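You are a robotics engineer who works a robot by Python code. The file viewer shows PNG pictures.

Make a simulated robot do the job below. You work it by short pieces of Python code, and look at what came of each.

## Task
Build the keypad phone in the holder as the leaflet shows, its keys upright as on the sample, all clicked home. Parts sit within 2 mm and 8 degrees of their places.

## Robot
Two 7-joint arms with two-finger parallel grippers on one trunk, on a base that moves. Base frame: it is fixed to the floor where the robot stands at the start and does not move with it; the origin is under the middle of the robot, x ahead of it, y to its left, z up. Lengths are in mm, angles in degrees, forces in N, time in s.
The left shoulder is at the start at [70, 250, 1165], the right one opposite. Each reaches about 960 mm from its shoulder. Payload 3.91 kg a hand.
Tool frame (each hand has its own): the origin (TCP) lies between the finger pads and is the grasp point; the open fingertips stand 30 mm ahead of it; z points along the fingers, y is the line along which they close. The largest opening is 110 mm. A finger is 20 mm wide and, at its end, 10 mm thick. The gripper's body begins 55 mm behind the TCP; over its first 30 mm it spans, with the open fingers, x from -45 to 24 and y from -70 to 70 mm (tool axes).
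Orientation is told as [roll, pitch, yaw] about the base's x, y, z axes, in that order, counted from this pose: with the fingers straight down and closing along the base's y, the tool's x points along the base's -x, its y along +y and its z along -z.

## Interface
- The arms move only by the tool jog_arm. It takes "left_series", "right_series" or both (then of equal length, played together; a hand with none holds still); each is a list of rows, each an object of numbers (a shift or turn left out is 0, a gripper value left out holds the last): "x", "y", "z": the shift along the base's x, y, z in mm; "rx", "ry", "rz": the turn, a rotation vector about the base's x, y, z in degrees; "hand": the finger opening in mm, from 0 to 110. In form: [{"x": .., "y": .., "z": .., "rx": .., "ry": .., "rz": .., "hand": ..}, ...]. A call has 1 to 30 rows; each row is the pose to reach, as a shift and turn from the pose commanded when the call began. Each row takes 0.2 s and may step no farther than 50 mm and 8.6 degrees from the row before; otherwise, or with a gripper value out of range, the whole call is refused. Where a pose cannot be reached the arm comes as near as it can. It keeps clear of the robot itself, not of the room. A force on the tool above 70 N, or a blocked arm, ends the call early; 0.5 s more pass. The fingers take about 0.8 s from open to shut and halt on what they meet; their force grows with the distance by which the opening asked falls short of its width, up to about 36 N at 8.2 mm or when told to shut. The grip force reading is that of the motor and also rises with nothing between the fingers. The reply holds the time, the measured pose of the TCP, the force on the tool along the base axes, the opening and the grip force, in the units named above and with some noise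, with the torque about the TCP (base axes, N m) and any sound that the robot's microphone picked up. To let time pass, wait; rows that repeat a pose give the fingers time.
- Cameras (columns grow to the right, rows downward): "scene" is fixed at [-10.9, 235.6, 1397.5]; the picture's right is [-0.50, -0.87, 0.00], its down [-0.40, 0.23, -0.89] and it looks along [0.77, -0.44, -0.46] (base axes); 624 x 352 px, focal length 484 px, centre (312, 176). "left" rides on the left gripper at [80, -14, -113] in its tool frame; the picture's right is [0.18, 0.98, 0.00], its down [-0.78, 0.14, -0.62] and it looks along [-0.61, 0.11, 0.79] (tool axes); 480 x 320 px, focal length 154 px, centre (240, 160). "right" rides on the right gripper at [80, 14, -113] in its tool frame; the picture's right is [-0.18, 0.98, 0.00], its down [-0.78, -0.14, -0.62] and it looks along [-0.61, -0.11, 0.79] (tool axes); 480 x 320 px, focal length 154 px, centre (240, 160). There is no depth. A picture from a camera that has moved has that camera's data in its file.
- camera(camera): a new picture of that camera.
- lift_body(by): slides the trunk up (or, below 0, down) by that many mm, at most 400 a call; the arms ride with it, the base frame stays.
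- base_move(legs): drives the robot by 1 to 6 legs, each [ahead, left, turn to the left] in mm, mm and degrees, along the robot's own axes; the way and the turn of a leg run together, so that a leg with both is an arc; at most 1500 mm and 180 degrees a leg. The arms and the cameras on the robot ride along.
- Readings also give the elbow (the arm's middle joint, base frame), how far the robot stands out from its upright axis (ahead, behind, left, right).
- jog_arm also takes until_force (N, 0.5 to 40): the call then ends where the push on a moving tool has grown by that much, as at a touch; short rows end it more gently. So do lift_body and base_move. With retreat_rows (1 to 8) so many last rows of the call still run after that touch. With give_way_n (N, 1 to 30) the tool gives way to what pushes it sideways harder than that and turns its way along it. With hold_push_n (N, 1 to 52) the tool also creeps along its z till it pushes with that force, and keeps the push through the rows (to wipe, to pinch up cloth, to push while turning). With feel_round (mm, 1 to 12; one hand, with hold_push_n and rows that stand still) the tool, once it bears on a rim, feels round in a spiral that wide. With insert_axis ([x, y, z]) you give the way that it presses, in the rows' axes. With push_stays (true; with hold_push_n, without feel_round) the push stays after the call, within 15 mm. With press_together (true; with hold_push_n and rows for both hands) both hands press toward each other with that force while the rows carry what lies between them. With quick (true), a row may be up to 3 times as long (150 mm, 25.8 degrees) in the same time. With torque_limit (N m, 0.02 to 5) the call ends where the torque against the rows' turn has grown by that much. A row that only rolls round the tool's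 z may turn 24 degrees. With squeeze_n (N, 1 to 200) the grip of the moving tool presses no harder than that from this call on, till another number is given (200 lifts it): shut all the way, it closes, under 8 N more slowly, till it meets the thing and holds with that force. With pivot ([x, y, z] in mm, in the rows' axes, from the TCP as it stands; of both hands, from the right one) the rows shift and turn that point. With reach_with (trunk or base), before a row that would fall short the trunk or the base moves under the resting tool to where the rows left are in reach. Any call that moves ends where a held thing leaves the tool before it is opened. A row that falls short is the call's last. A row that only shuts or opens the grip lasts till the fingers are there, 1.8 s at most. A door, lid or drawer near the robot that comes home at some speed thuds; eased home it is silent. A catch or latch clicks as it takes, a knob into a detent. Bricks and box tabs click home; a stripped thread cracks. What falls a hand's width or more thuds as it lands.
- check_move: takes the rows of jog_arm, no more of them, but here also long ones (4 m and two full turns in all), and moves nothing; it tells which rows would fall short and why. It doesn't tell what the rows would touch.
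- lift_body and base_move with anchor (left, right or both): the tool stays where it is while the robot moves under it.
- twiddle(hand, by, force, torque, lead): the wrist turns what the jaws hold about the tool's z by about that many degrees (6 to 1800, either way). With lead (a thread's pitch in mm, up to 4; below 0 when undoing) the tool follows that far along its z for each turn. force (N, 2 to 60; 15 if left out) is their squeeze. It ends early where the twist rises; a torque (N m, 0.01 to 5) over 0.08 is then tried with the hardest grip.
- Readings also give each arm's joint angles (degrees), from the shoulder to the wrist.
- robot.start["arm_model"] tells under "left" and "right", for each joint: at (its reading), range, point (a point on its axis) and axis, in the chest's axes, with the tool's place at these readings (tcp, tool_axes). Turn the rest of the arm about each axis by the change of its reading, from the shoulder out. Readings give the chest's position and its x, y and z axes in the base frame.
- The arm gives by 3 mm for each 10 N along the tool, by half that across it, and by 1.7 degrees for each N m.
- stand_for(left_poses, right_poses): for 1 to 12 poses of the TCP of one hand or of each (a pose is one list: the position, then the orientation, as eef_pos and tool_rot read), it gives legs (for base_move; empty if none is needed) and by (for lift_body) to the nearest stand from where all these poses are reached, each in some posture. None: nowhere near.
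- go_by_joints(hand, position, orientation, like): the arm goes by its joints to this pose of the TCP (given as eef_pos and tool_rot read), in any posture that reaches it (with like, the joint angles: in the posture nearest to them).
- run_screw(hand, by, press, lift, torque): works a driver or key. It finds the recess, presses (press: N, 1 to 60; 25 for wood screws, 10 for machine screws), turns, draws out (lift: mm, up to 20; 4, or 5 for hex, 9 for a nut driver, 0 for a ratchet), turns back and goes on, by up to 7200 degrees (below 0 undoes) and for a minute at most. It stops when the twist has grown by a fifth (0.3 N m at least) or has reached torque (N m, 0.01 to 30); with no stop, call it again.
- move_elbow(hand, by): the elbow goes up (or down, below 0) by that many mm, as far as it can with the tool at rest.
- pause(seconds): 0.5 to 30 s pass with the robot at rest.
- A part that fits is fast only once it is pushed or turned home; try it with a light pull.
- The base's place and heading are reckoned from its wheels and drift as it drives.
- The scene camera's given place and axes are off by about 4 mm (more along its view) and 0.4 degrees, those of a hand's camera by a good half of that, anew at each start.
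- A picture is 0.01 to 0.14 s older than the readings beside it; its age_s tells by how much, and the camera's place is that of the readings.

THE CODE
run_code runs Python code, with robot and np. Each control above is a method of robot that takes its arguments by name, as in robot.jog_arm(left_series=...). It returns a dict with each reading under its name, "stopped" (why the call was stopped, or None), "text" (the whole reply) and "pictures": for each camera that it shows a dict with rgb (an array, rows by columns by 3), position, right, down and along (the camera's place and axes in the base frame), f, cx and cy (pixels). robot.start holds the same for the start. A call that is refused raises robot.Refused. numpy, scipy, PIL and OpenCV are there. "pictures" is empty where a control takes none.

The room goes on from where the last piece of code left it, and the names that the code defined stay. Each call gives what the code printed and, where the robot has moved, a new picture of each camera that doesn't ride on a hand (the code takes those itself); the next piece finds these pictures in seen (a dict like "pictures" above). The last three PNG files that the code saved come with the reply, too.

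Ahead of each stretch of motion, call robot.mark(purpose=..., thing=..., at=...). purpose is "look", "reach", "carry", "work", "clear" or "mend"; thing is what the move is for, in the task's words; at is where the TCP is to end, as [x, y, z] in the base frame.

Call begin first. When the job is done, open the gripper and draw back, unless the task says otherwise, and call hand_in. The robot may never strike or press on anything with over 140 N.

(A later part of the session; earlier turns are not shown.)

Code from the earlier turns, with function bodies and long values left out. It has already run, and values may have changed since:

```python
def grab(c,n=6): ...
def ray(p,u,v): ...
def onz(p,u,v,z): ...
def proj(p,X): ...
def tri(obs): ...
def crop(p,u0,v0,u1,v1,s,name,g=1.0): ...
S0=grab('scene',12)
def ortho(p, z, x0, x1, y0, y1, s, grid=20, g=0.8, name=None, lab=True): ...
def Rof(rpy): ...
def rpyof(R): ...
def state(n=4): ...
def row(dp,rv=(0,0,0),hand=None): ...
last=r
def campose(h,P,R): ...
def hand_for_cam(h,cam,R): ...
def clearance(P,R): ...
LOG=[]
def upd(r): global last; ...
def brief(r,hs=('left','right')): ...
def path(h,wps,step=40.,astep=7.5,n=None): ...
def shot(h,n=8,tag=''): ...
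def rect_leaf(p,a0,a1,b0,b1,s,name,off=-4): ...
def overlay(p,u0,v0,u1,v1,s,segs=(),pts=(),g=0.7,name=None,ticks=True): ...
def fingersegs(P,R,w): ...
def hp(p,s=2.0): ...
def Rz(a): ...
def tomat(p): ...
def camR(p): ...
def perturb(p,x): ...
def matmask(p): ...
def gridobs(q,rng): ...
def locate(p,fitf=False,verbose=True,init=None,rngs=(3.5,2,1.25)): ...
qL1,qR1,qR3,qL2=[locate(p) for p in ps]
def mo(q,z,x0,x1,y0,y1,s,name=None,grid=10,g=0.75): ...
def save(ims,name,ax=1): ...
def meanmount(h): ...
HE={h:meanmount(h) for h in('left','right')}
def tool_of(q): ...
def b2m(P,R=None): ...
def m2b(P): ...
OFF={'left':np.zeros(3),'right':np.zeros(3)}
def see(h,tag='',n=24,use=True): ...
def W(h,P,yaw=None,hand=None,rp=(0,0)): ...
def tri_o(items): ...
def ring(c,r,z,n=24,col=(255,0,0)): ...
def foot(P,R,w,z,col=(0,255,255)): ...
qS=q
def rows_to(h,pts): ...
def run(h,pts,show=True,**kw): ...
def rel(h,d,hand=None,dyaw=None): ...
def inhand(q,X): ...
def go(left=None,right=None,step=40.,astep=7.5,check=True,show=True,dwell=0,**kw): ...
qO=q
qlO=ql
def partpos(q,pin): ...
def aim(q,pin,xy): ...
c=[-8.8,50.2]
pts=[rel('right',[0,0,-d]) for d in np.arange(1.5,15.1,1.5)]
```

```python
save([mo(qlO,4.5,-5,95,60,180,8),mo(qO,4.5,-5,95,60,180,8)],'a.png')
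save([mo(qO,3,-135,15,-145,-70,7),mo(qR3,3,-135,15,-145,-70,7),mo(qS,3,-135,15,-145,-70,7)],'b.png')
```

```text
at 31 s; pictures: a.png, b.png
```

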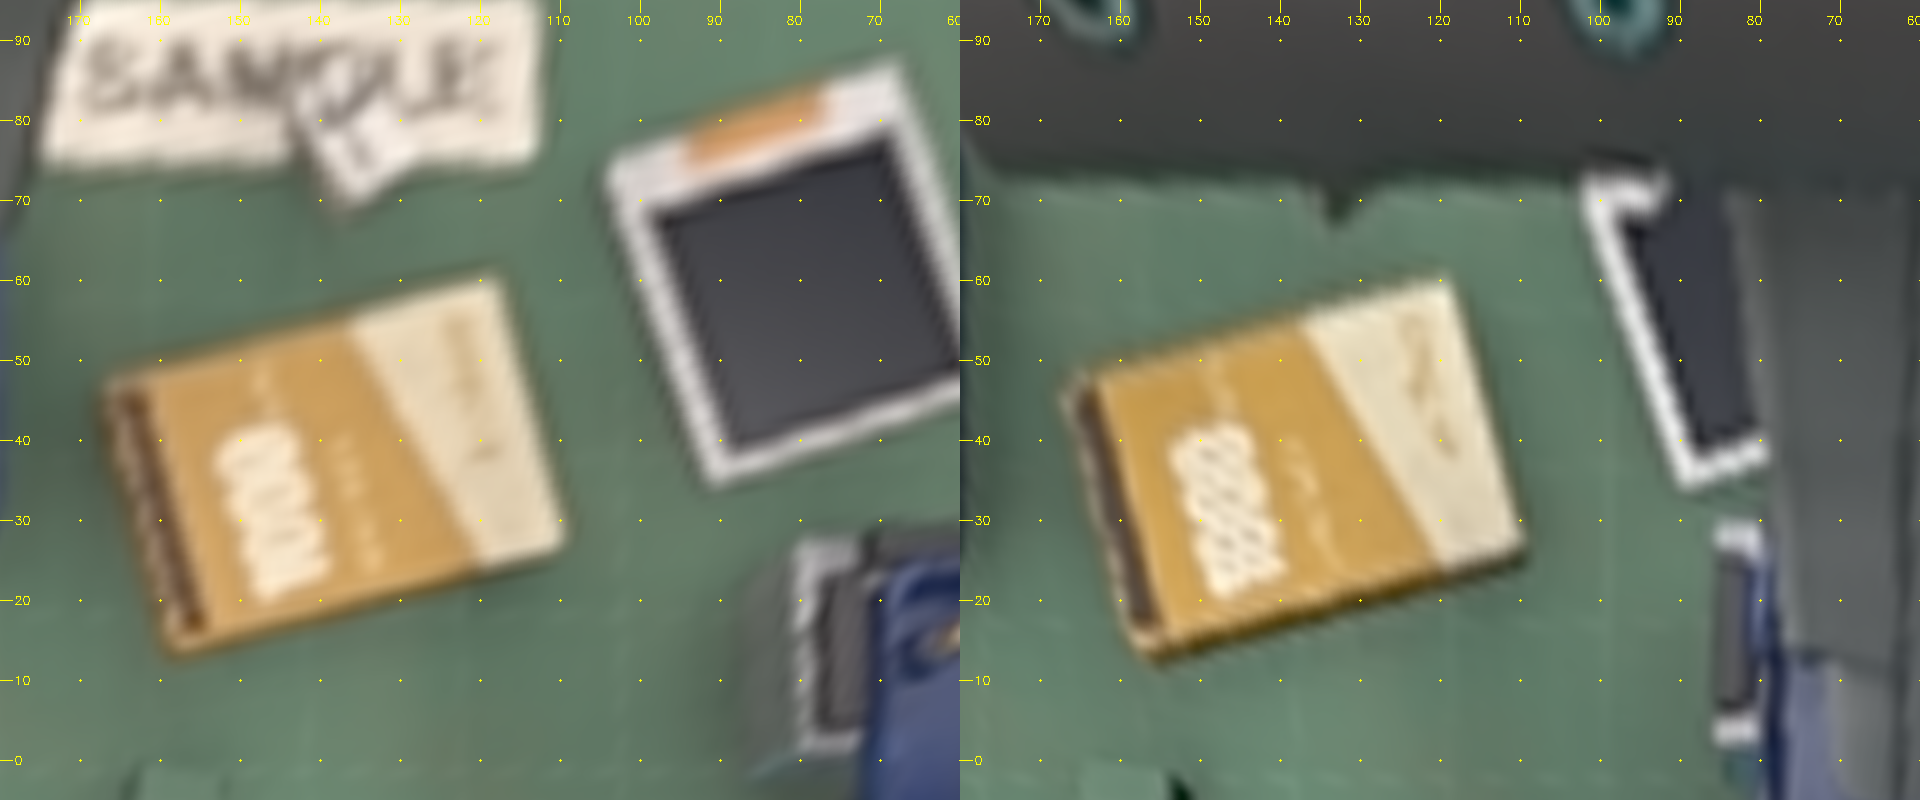

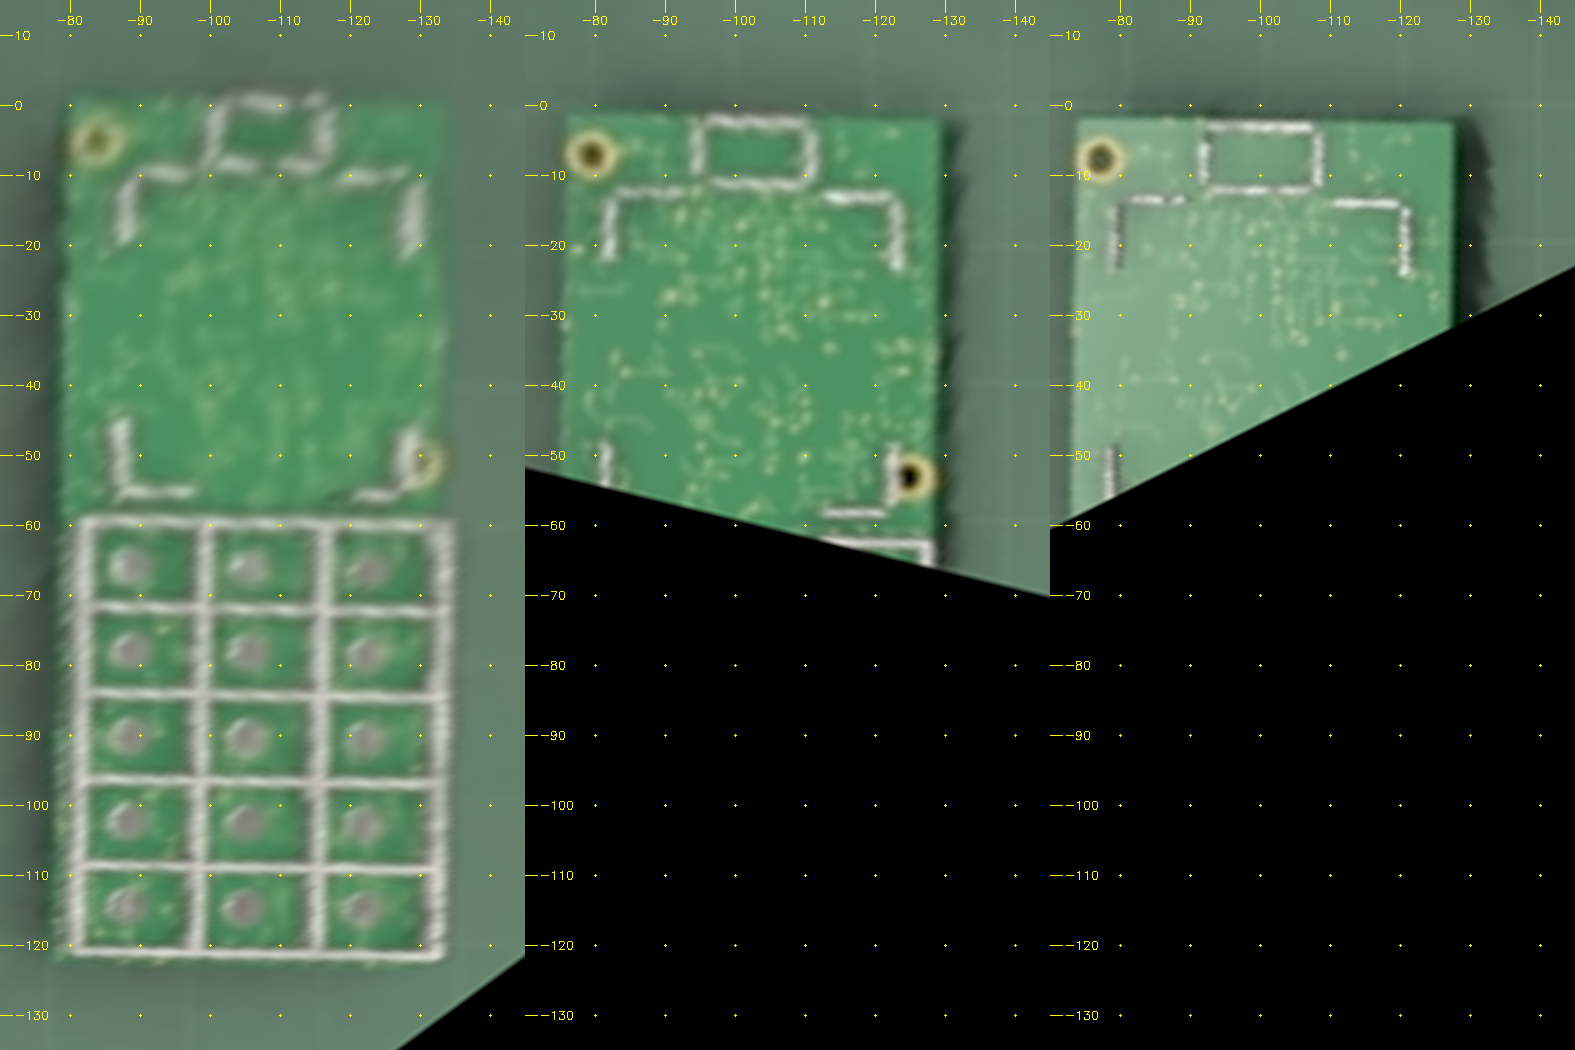

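```python
ims=[]
for k in (qlO,qR3,qO):
    uv=proj(k,np.array([37,138,3.]));print(uv)
    ims.append(overlay(k,uv[0]-36,uv[1]-30,uv[0]+36,uv[1]+30,9,g=0.7,ticks=False)[:535,:640])
save(ims,'a.png')
crop(S0,185,225,230,256,28,'b.png',0.7)
```

```text
[169.50420548 116.52536977]
[445.11369781  48.26665735]
[311.34612806 145.45537686]
at 31 s; pictures: a.png, b.png
```

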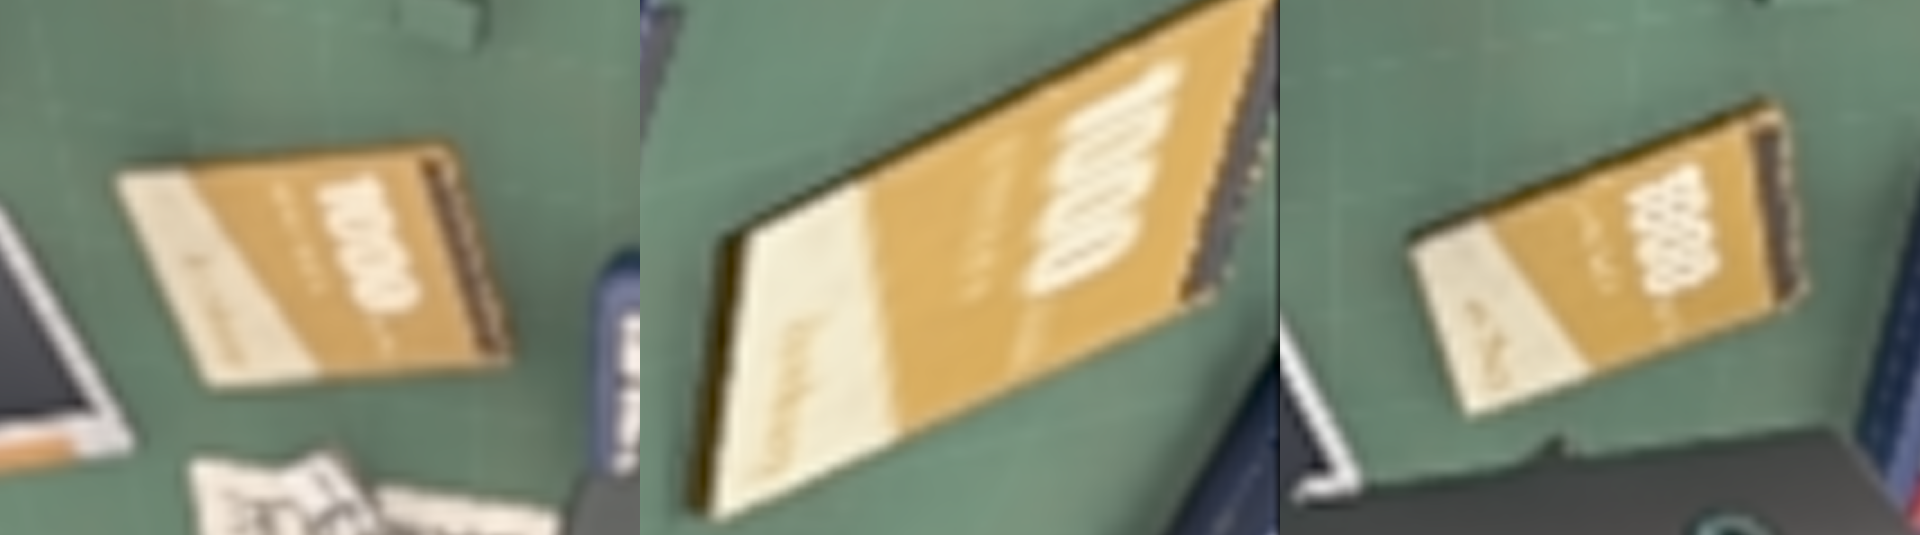

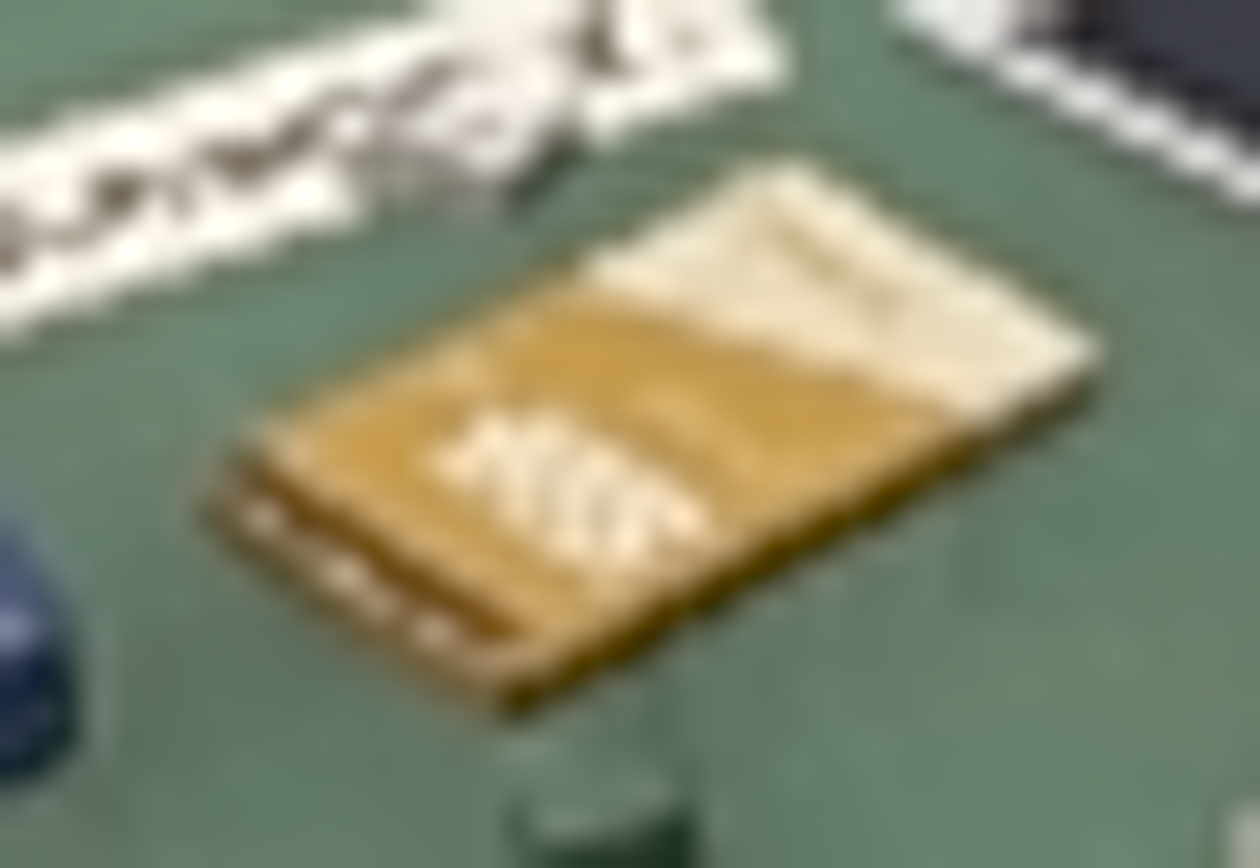

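```python
robot.mark(purpose='reach',thing='battery',at=m2b([37.2,138.3,33]).tolist())
r=go(right=[W('right',[-9,48,66],0,5),W('right',[-25,5,80],0,30),W('right',[-62,-98,75],0,66)],
     left=[W('left',[17,228,99],1,50),W('left',[30,165,72],10,55),W('left',[37.2,138.3,52],14.4,57)],step=30,dwell=1)
ql=see('left','bat_hover');q=see('right','board_view')
def rect(c,L,Wd,yaw,z,col=(255,0,0)):
    P=[np.array([c[0],c[1],z])+Rz(yaw)@np.array([a*L/2,b*Wd/2,0]) for a,b in((1,1),(1,-1),(-1,-1),(-1,1))]
    return [(P[i],P[(i+1)%4],col) for i in range(4)]
overlay(ql,170,80,320,180,11,fingersegs(ql['TP'],ql['TR'],ql['w'])+rect((37.2,138.3),50,34,104.4,4.5)+foot(ql['TP'],ql['TR'],57,0),name='a.png')
overlay(q,100,0,400,190,6,name='b.png')
```

```text
t 33.7 stopped: None
  left [758.0, 28.0, 908.1] [0.2, 0.4, 18.0] F [0.4, -0.1, -0.4] M [0.02, -0.04, -0.02] w 56.9 gf 0.1 J [77.6, 20.4, -83.4, 91.3, 78.6, -92.4, 88.0]
  right [668.7, -215.2, 937.9] [0.3, 0.1, 3.5] F [0.0, 0.3, -0.9] M [0.03, -0.05, 0.0] w 66.2 gf 0.2 J [78.7, 50.4, -82.5, 117.9, -97.0, 92.1, -116.6]
  >> left joints allow a turn about the tool's z of: [260.0, -90.0]
  >> right joints allow a turn about the tool's z of: [290.0, -50.0]
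left bat_hover n 189 mad 0.131 x [ 0.6  -3.03  0.58 -0.05 -0.06  0.01] sd [0.15 0.11 0.05 0.03 0.05 0.01]
  tcp(mat) [ 39.04 136.89  52.22] rpy [ 0.03  0.52 14.59] | seen-cmd [ 0.42 -1.89 -1.1 ] [0.03 0.52 0.19] | seen-read [-0.3  -2.89  0.16]
right board_view n 94 mad 0.190 x [ 2.55 -1.03  0.63  0.15 -0.03  0.13] sd [0.3  0.25 0.25 0.06 0.08 0.03]
  tcp(mat) [-61.18 -98.62  78.32] rpy [ 0.27  0.   -0.03] | seen-cmd [ 5.31 -1.29 -0.89] [ 0.27  0.   -0.03] | seen-read [ 3.26 -1.01 -3.54]
at 34 s; pictures: scene, a.png, b.png
```

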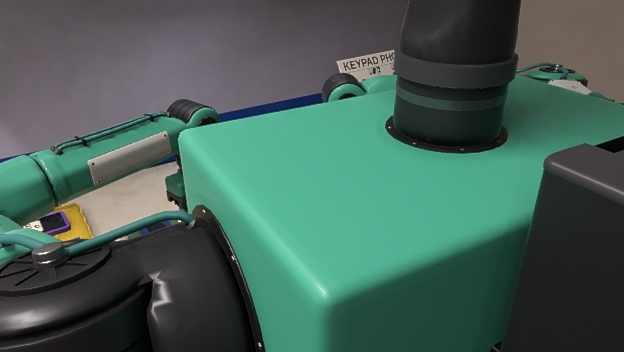

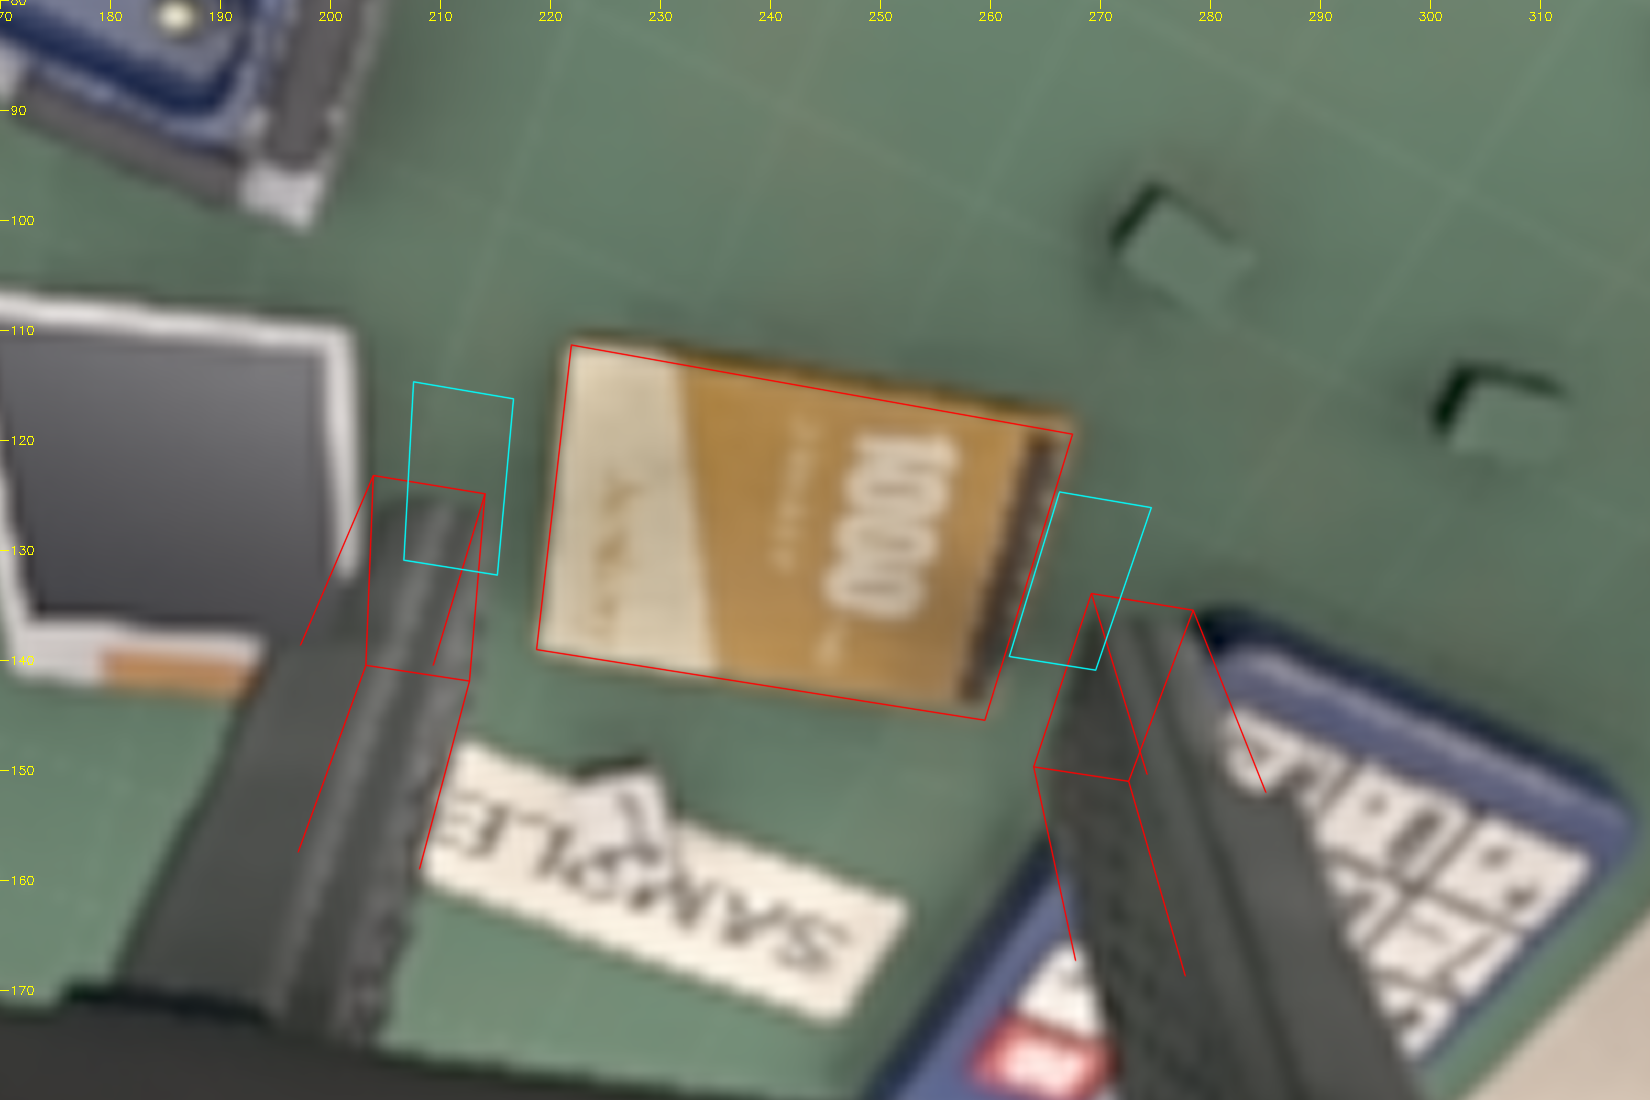

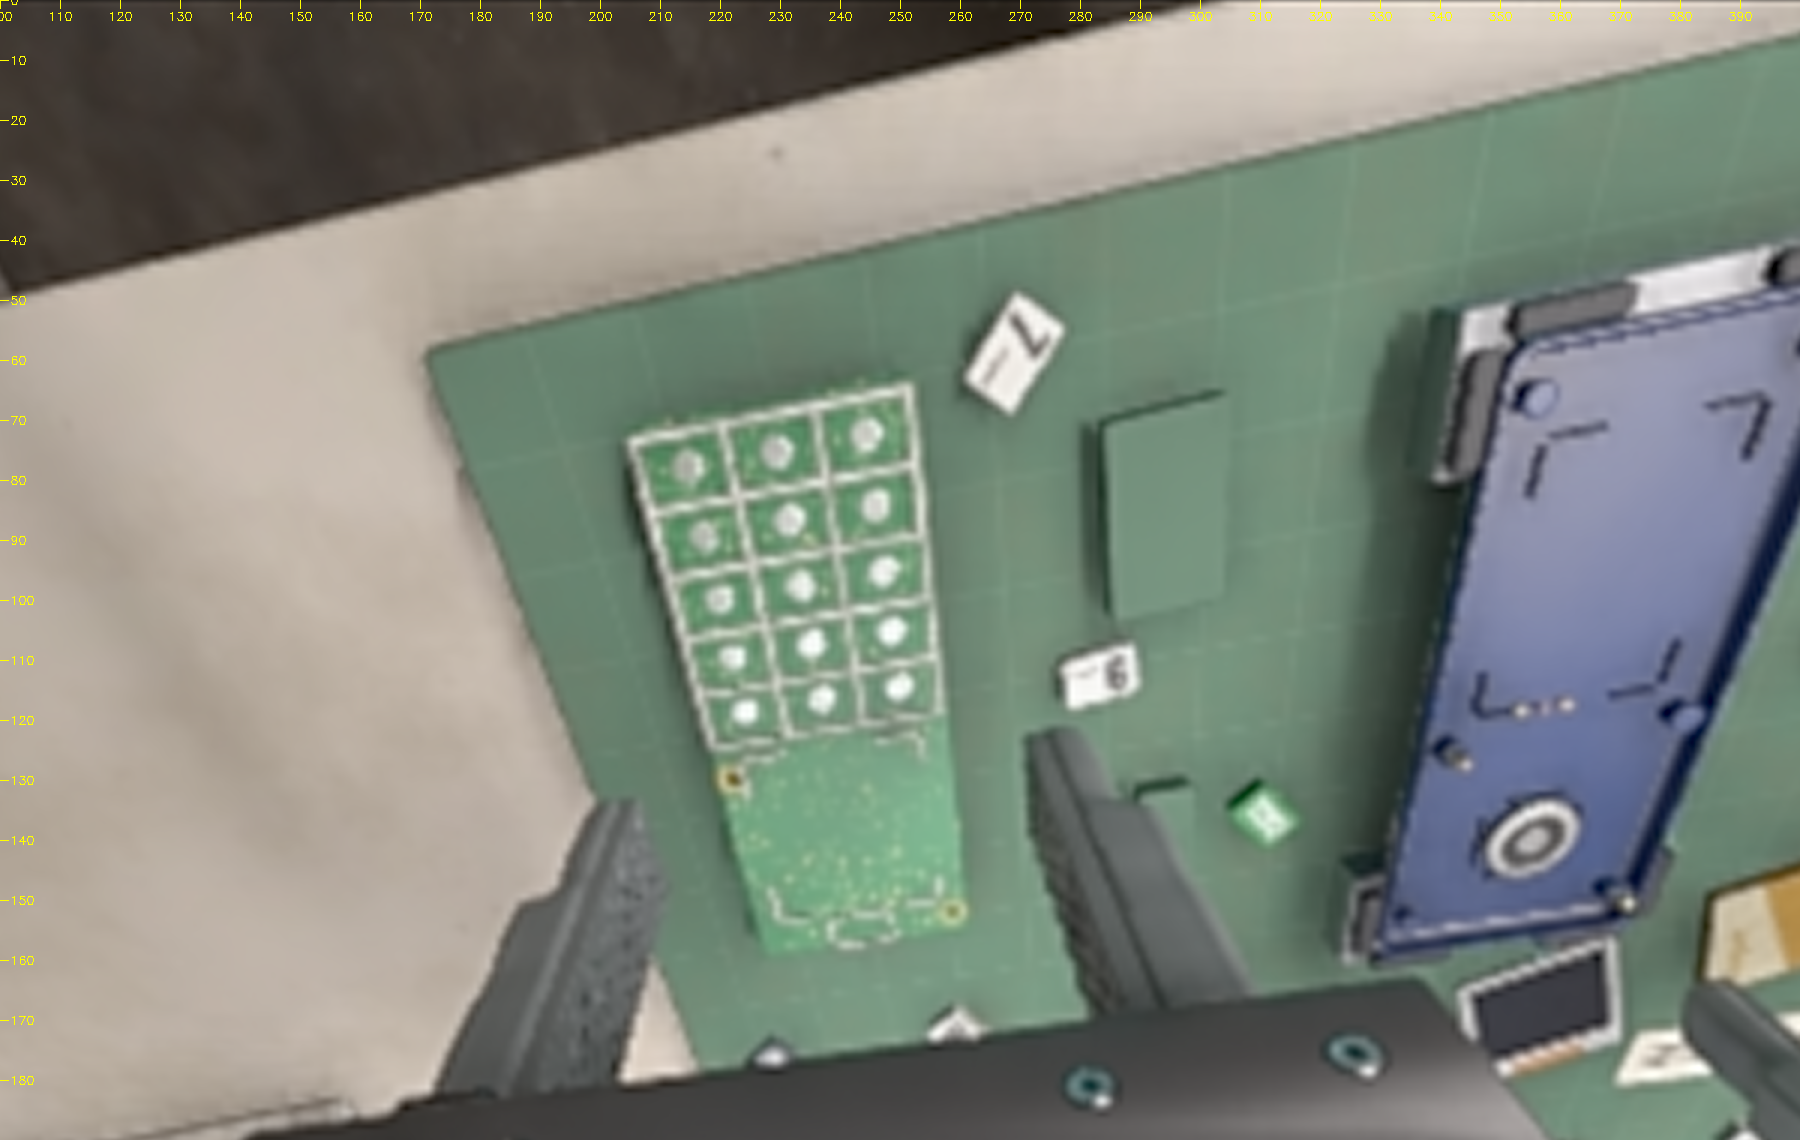

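```python
qB=q; qlB=ql
c=[37.0,138.3]
pts=[W('left',c+[z],14.4) for z in [48,43,39,37,36,35,34,33,32,31,30,29,28,27]]
r=run('left',pts,until_force=2)
ql=see('left','bat_touch')
overlay(ql,170,80,320,180,11,fingersegs(ql['TP'],ql['TR'],ql['w'])+rect((37.2,138.3),50,34,104.4,4.5),name='a.png')
```

```text
t 35.9 stopped: stopped in row 8 (left hand): the force on the tool changed by as much as was asked; the commanded pose now lies on the row's line, as far along as the tool got
  left [754.8, 30.3, 890.8] [0.2, 0.4, 18.0] F [-1.0, -1.4, 0.8] M [0.01, 0.02, 0.05] w 56.9 gf 0.0 J [76.1, 20.6, -84.1, 91.4, 77.2, -91.2, 88.1]
  >> left joints allow a turn about the tool's z of: [260.0, -90.0]
  >> stopped in row 8 (left hand): the force on the tool changed by as much as was asked; the commanded pose now lies on the row's line, as far along as the tool got
left bat_touch n 171 mad 0.157 x [ 2.17 -3.59 -0.28  0.04  0.06  0.02] sd [0.15 0.13 0.06 0.04 0.06 0.01]
  tcp(mat) [ 35.9  137.9   34.55] rpy [ 0.02  0.52 14.58] | seen-cmd [-0.68 -2.29 -0.21] [0.02 0.52 0.18] | seen-read [-0.38 -4.37 -0.21]
at 36 s; pictures: scene, a.png
```

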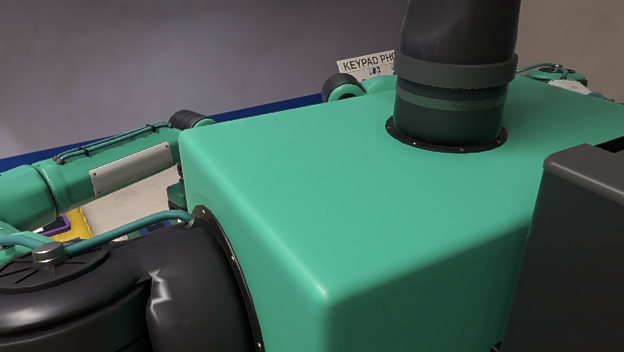

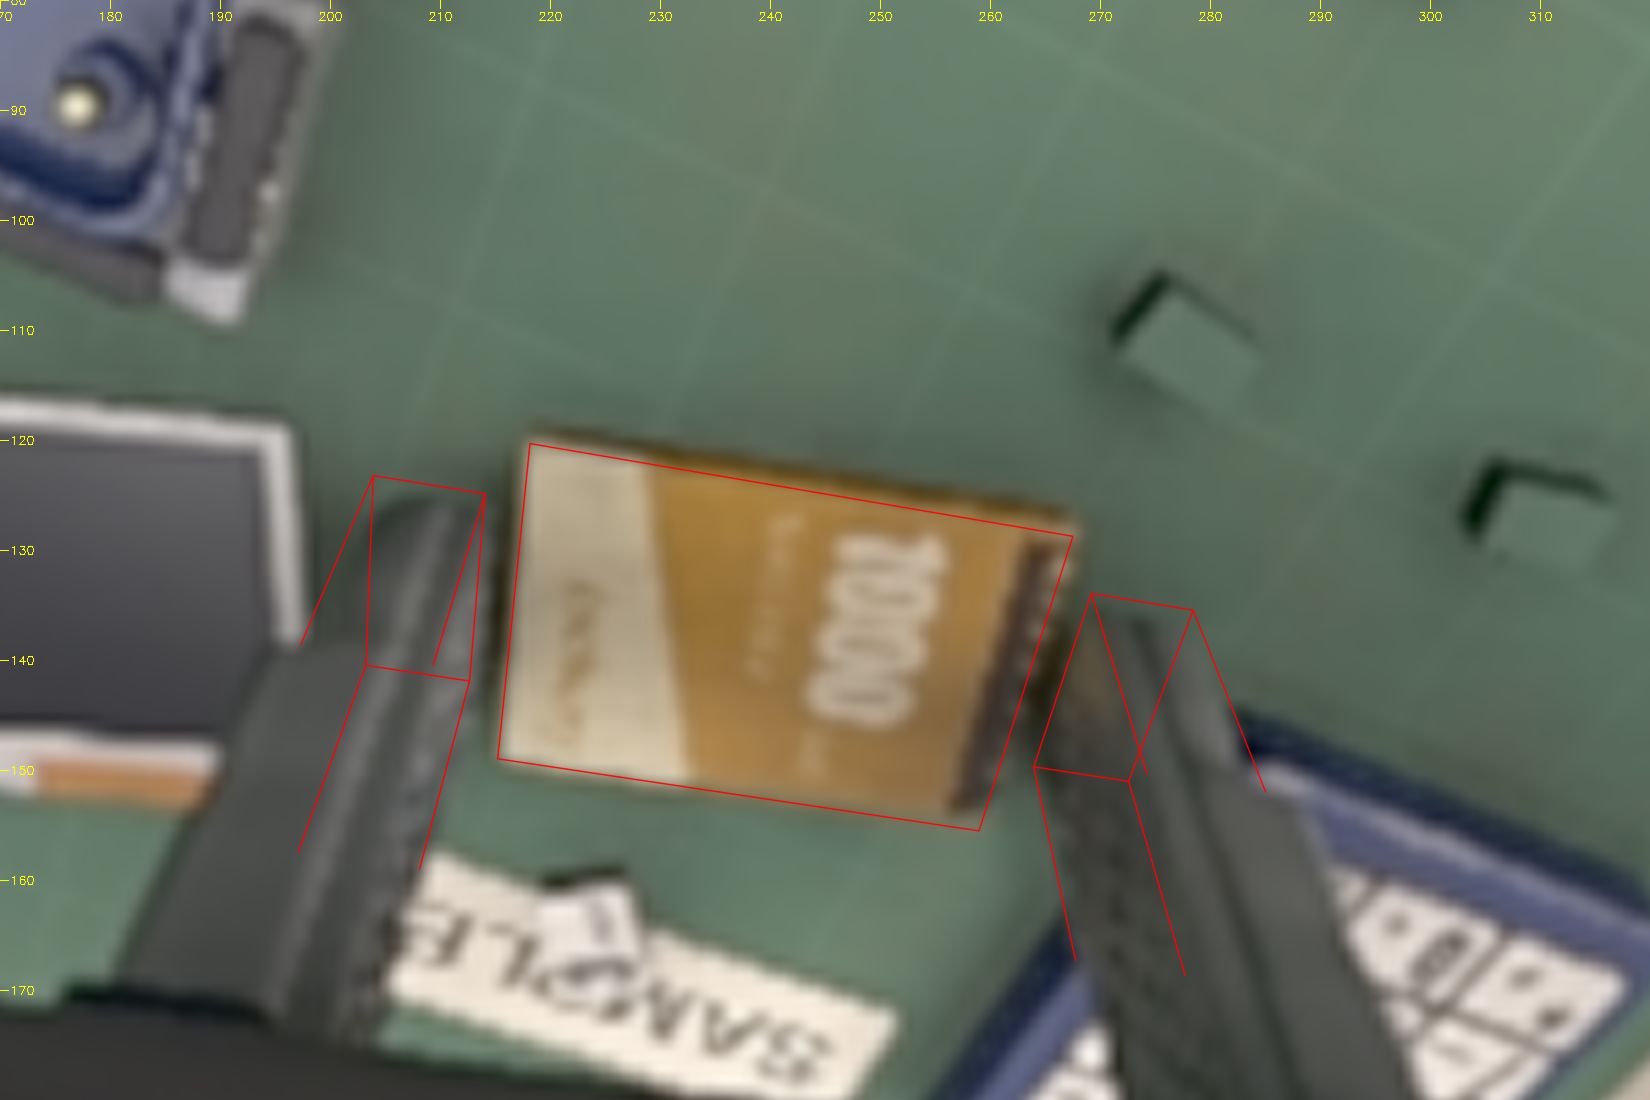

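```python
HE['left']=(np.array([83.5,-15.3,-117.05]),HE['left'][1])
P,R=tool_of(ql); OFF['left']=P-b2m(ql['CP']); print(P)
r=run('left',[rel('left',[-0.5,0,1.7]),rel('left',[-0.5,0,1.7],54),rel('left',[-0.5,0,1.7],0)],squeeze_n=15)
ql=see('left','bat_grip')
save([mo(ql,4.5,5,70,100,178,14)],'a.png')
```

```text
[ 38.49133626 138.8842773   29.9743589 ]
t 37.0 stopped: None
  left [752.8, 29.8, 892.1] [-0.2, 0.2, 18.1] F [-0.1, 0.1, 1.8] M [-0.04, -0.02, 0.01] w 49.3 gf 13.5 J [76.2, 20.9, -83.9, 92.0, 77.1, -91.3, 88.4]
  >> left joints allow a turn about the tool's z of: [260.0, -90.0]
left bat_grip n 175 mad 0.152 x [ 1.82 -2.05 -0.47 -0.08 -0.02  0.02] sd [0.14 0.12 0.05 0.04 0.05 0.01]
  tcp(mat) [ 37.35 139.43  32.27] rpy [-0.21  0.29 14.63] | seen-cmd [ 1.27 -0.76 -4.19] [-0.21  0.29  0.23] | seen-read [ 3.1  -2.46 -3.79]
at 37 s; pictures: scene, a.png
```

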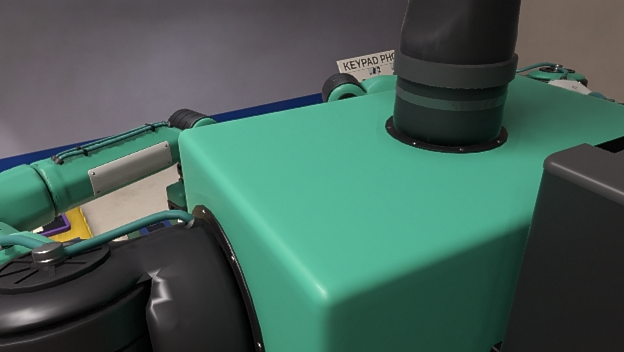

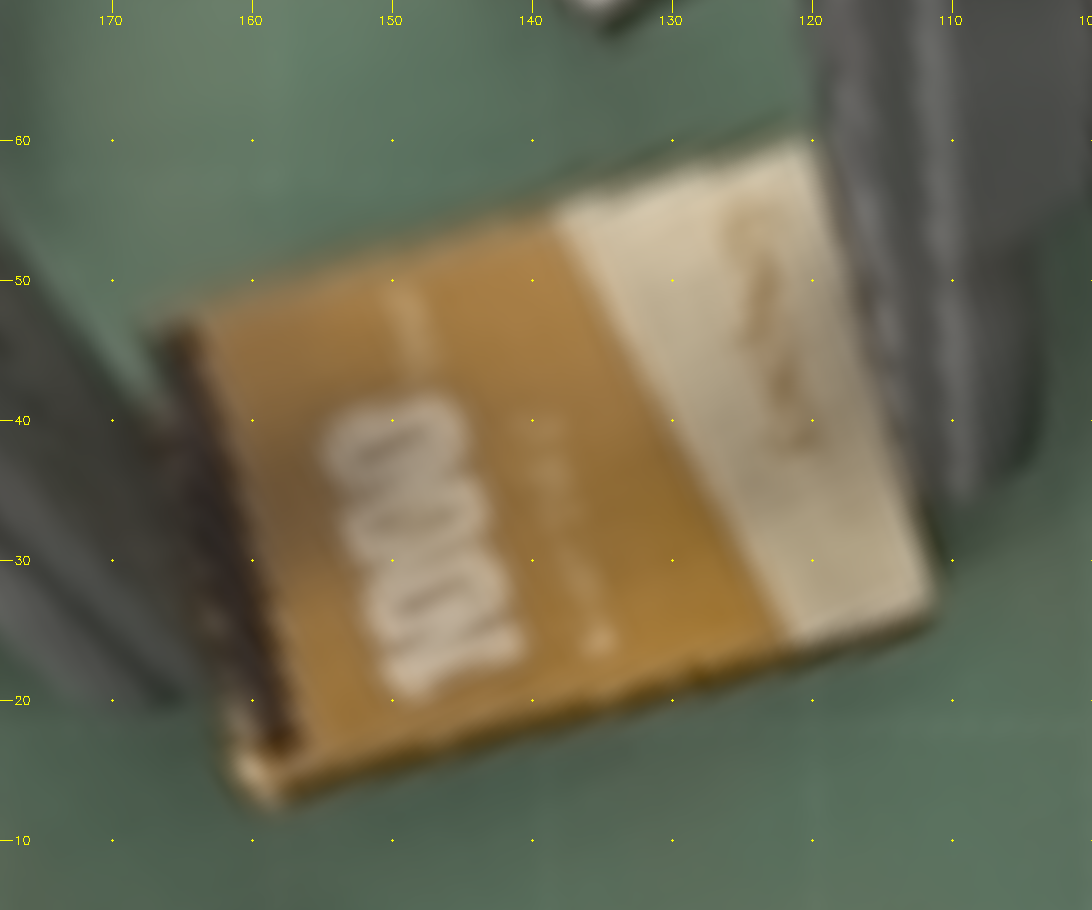

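```python
bat_in=inhand(ql,[37.2,139.9,4.5]);print(bat_in)
robot.mark(purpose='carry',thing='battery',at=m2b([-66.6,50.2,46]).tolist())
r=go(left=[W('left',[36,138,55],12),W('left',[15,120,72],-12),W('left',[-58,57,70],-80),W('left',[-66.6,50.2,57],-90.1)],step=30,dwell=1)
ql=see('left','bat_over');q=see('right','obs')
bp=partpos(ql,bat_in);print(bp)
save([mo(ql,bp[2],-110,-25,15,85,10),mo(ql,14.5,-110,-25,15,85,10)],'a.png')
overlay(q,280,20,480,190,8,name='b.png')
```

```text
[-0.11727669  0.59548301 27.76615766]
t 40.7 stopped: None
  left [653.6, -66.8, 918.4] [0.1, 0.3, -86.3] F [1.1, 0.5, -0.2] M [-0.02, 0.0, -0.01] w 49.2 gf 14.0 J [81.0, 10.8, -88.6, 100.7, 80.9, -91.5, 3.3]
  >> left joints allow a turn about the tool's z of: [170.0, -170.0]
left bat_over n 175 mad 0.136 x [ 2.27  2.82  0.75  0.07 -0.01 -0.01] sd [0.14 0.19 0.15 0.06 0.05 0.02]
  tcp(mat) [-67.8   50.89  57.72] rpy [ 5.000e-02  4.500e-01 -8.981e+01] | seen-cmd [ 0.07 -0.07 -3.47] [0.05 0.45 0.29] | seen-read [ 2.78 -0.54 -4.64]
right obs n 80 mad 0.206 x [ 2.19 -1.03  0.5   0.16 -0.13  0.08] sd [0.32 0.28 0.25 0.06 0.08 0.04]
  tcp(mat) [-61.45 -98.9   78.22] rpy [ 0.3  -0.1  -0.07] | seen-cmd [ 5.03 -1.56 -0.99] [ 0.3  -0.1  -0.07] | seen-read [ 3.09 -1.2  -3.64]
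[-67.18356297  50.99825458  29.95300459]
at 41 s; pictures: scene, a.png, b.png
```

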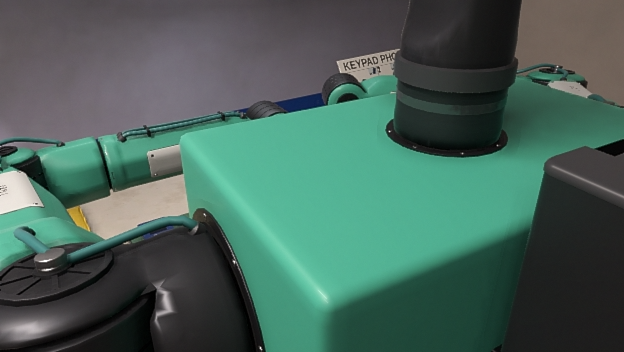

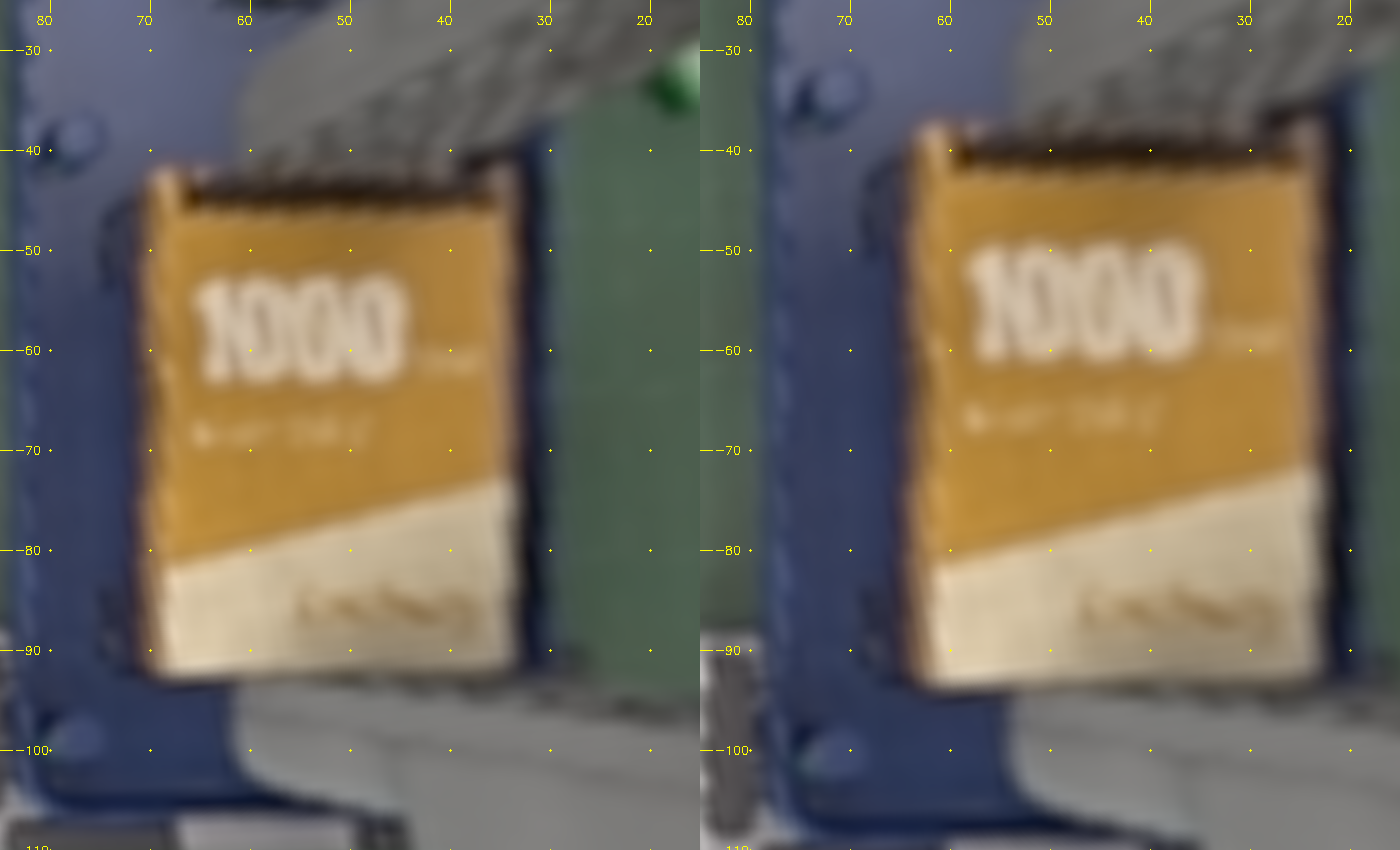

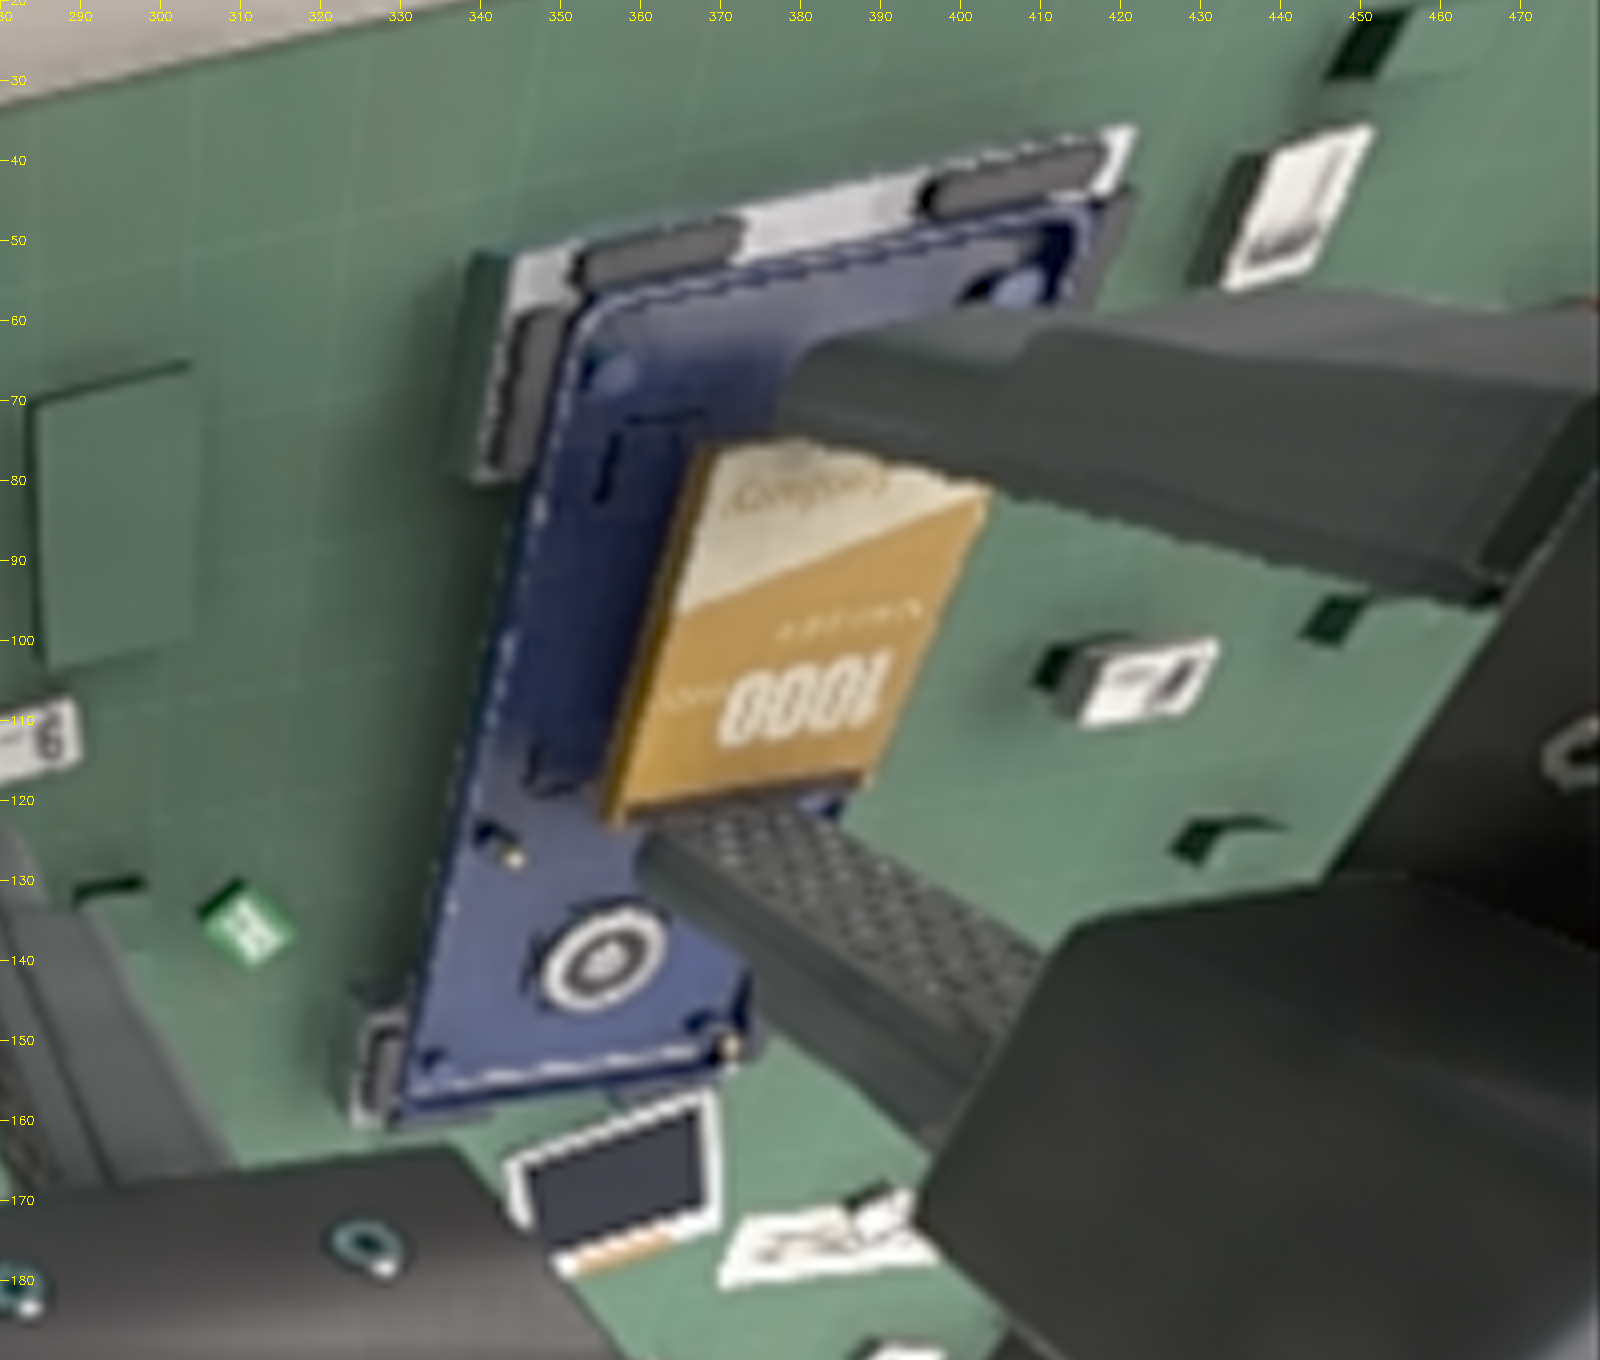

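```python
save([mo(q,bp[2],-110,-25,15,85,10),mo(q,14.5,-110,-25,15,85,10)],'a.png')
```

```text
at 41 s; pictures: a.png
```

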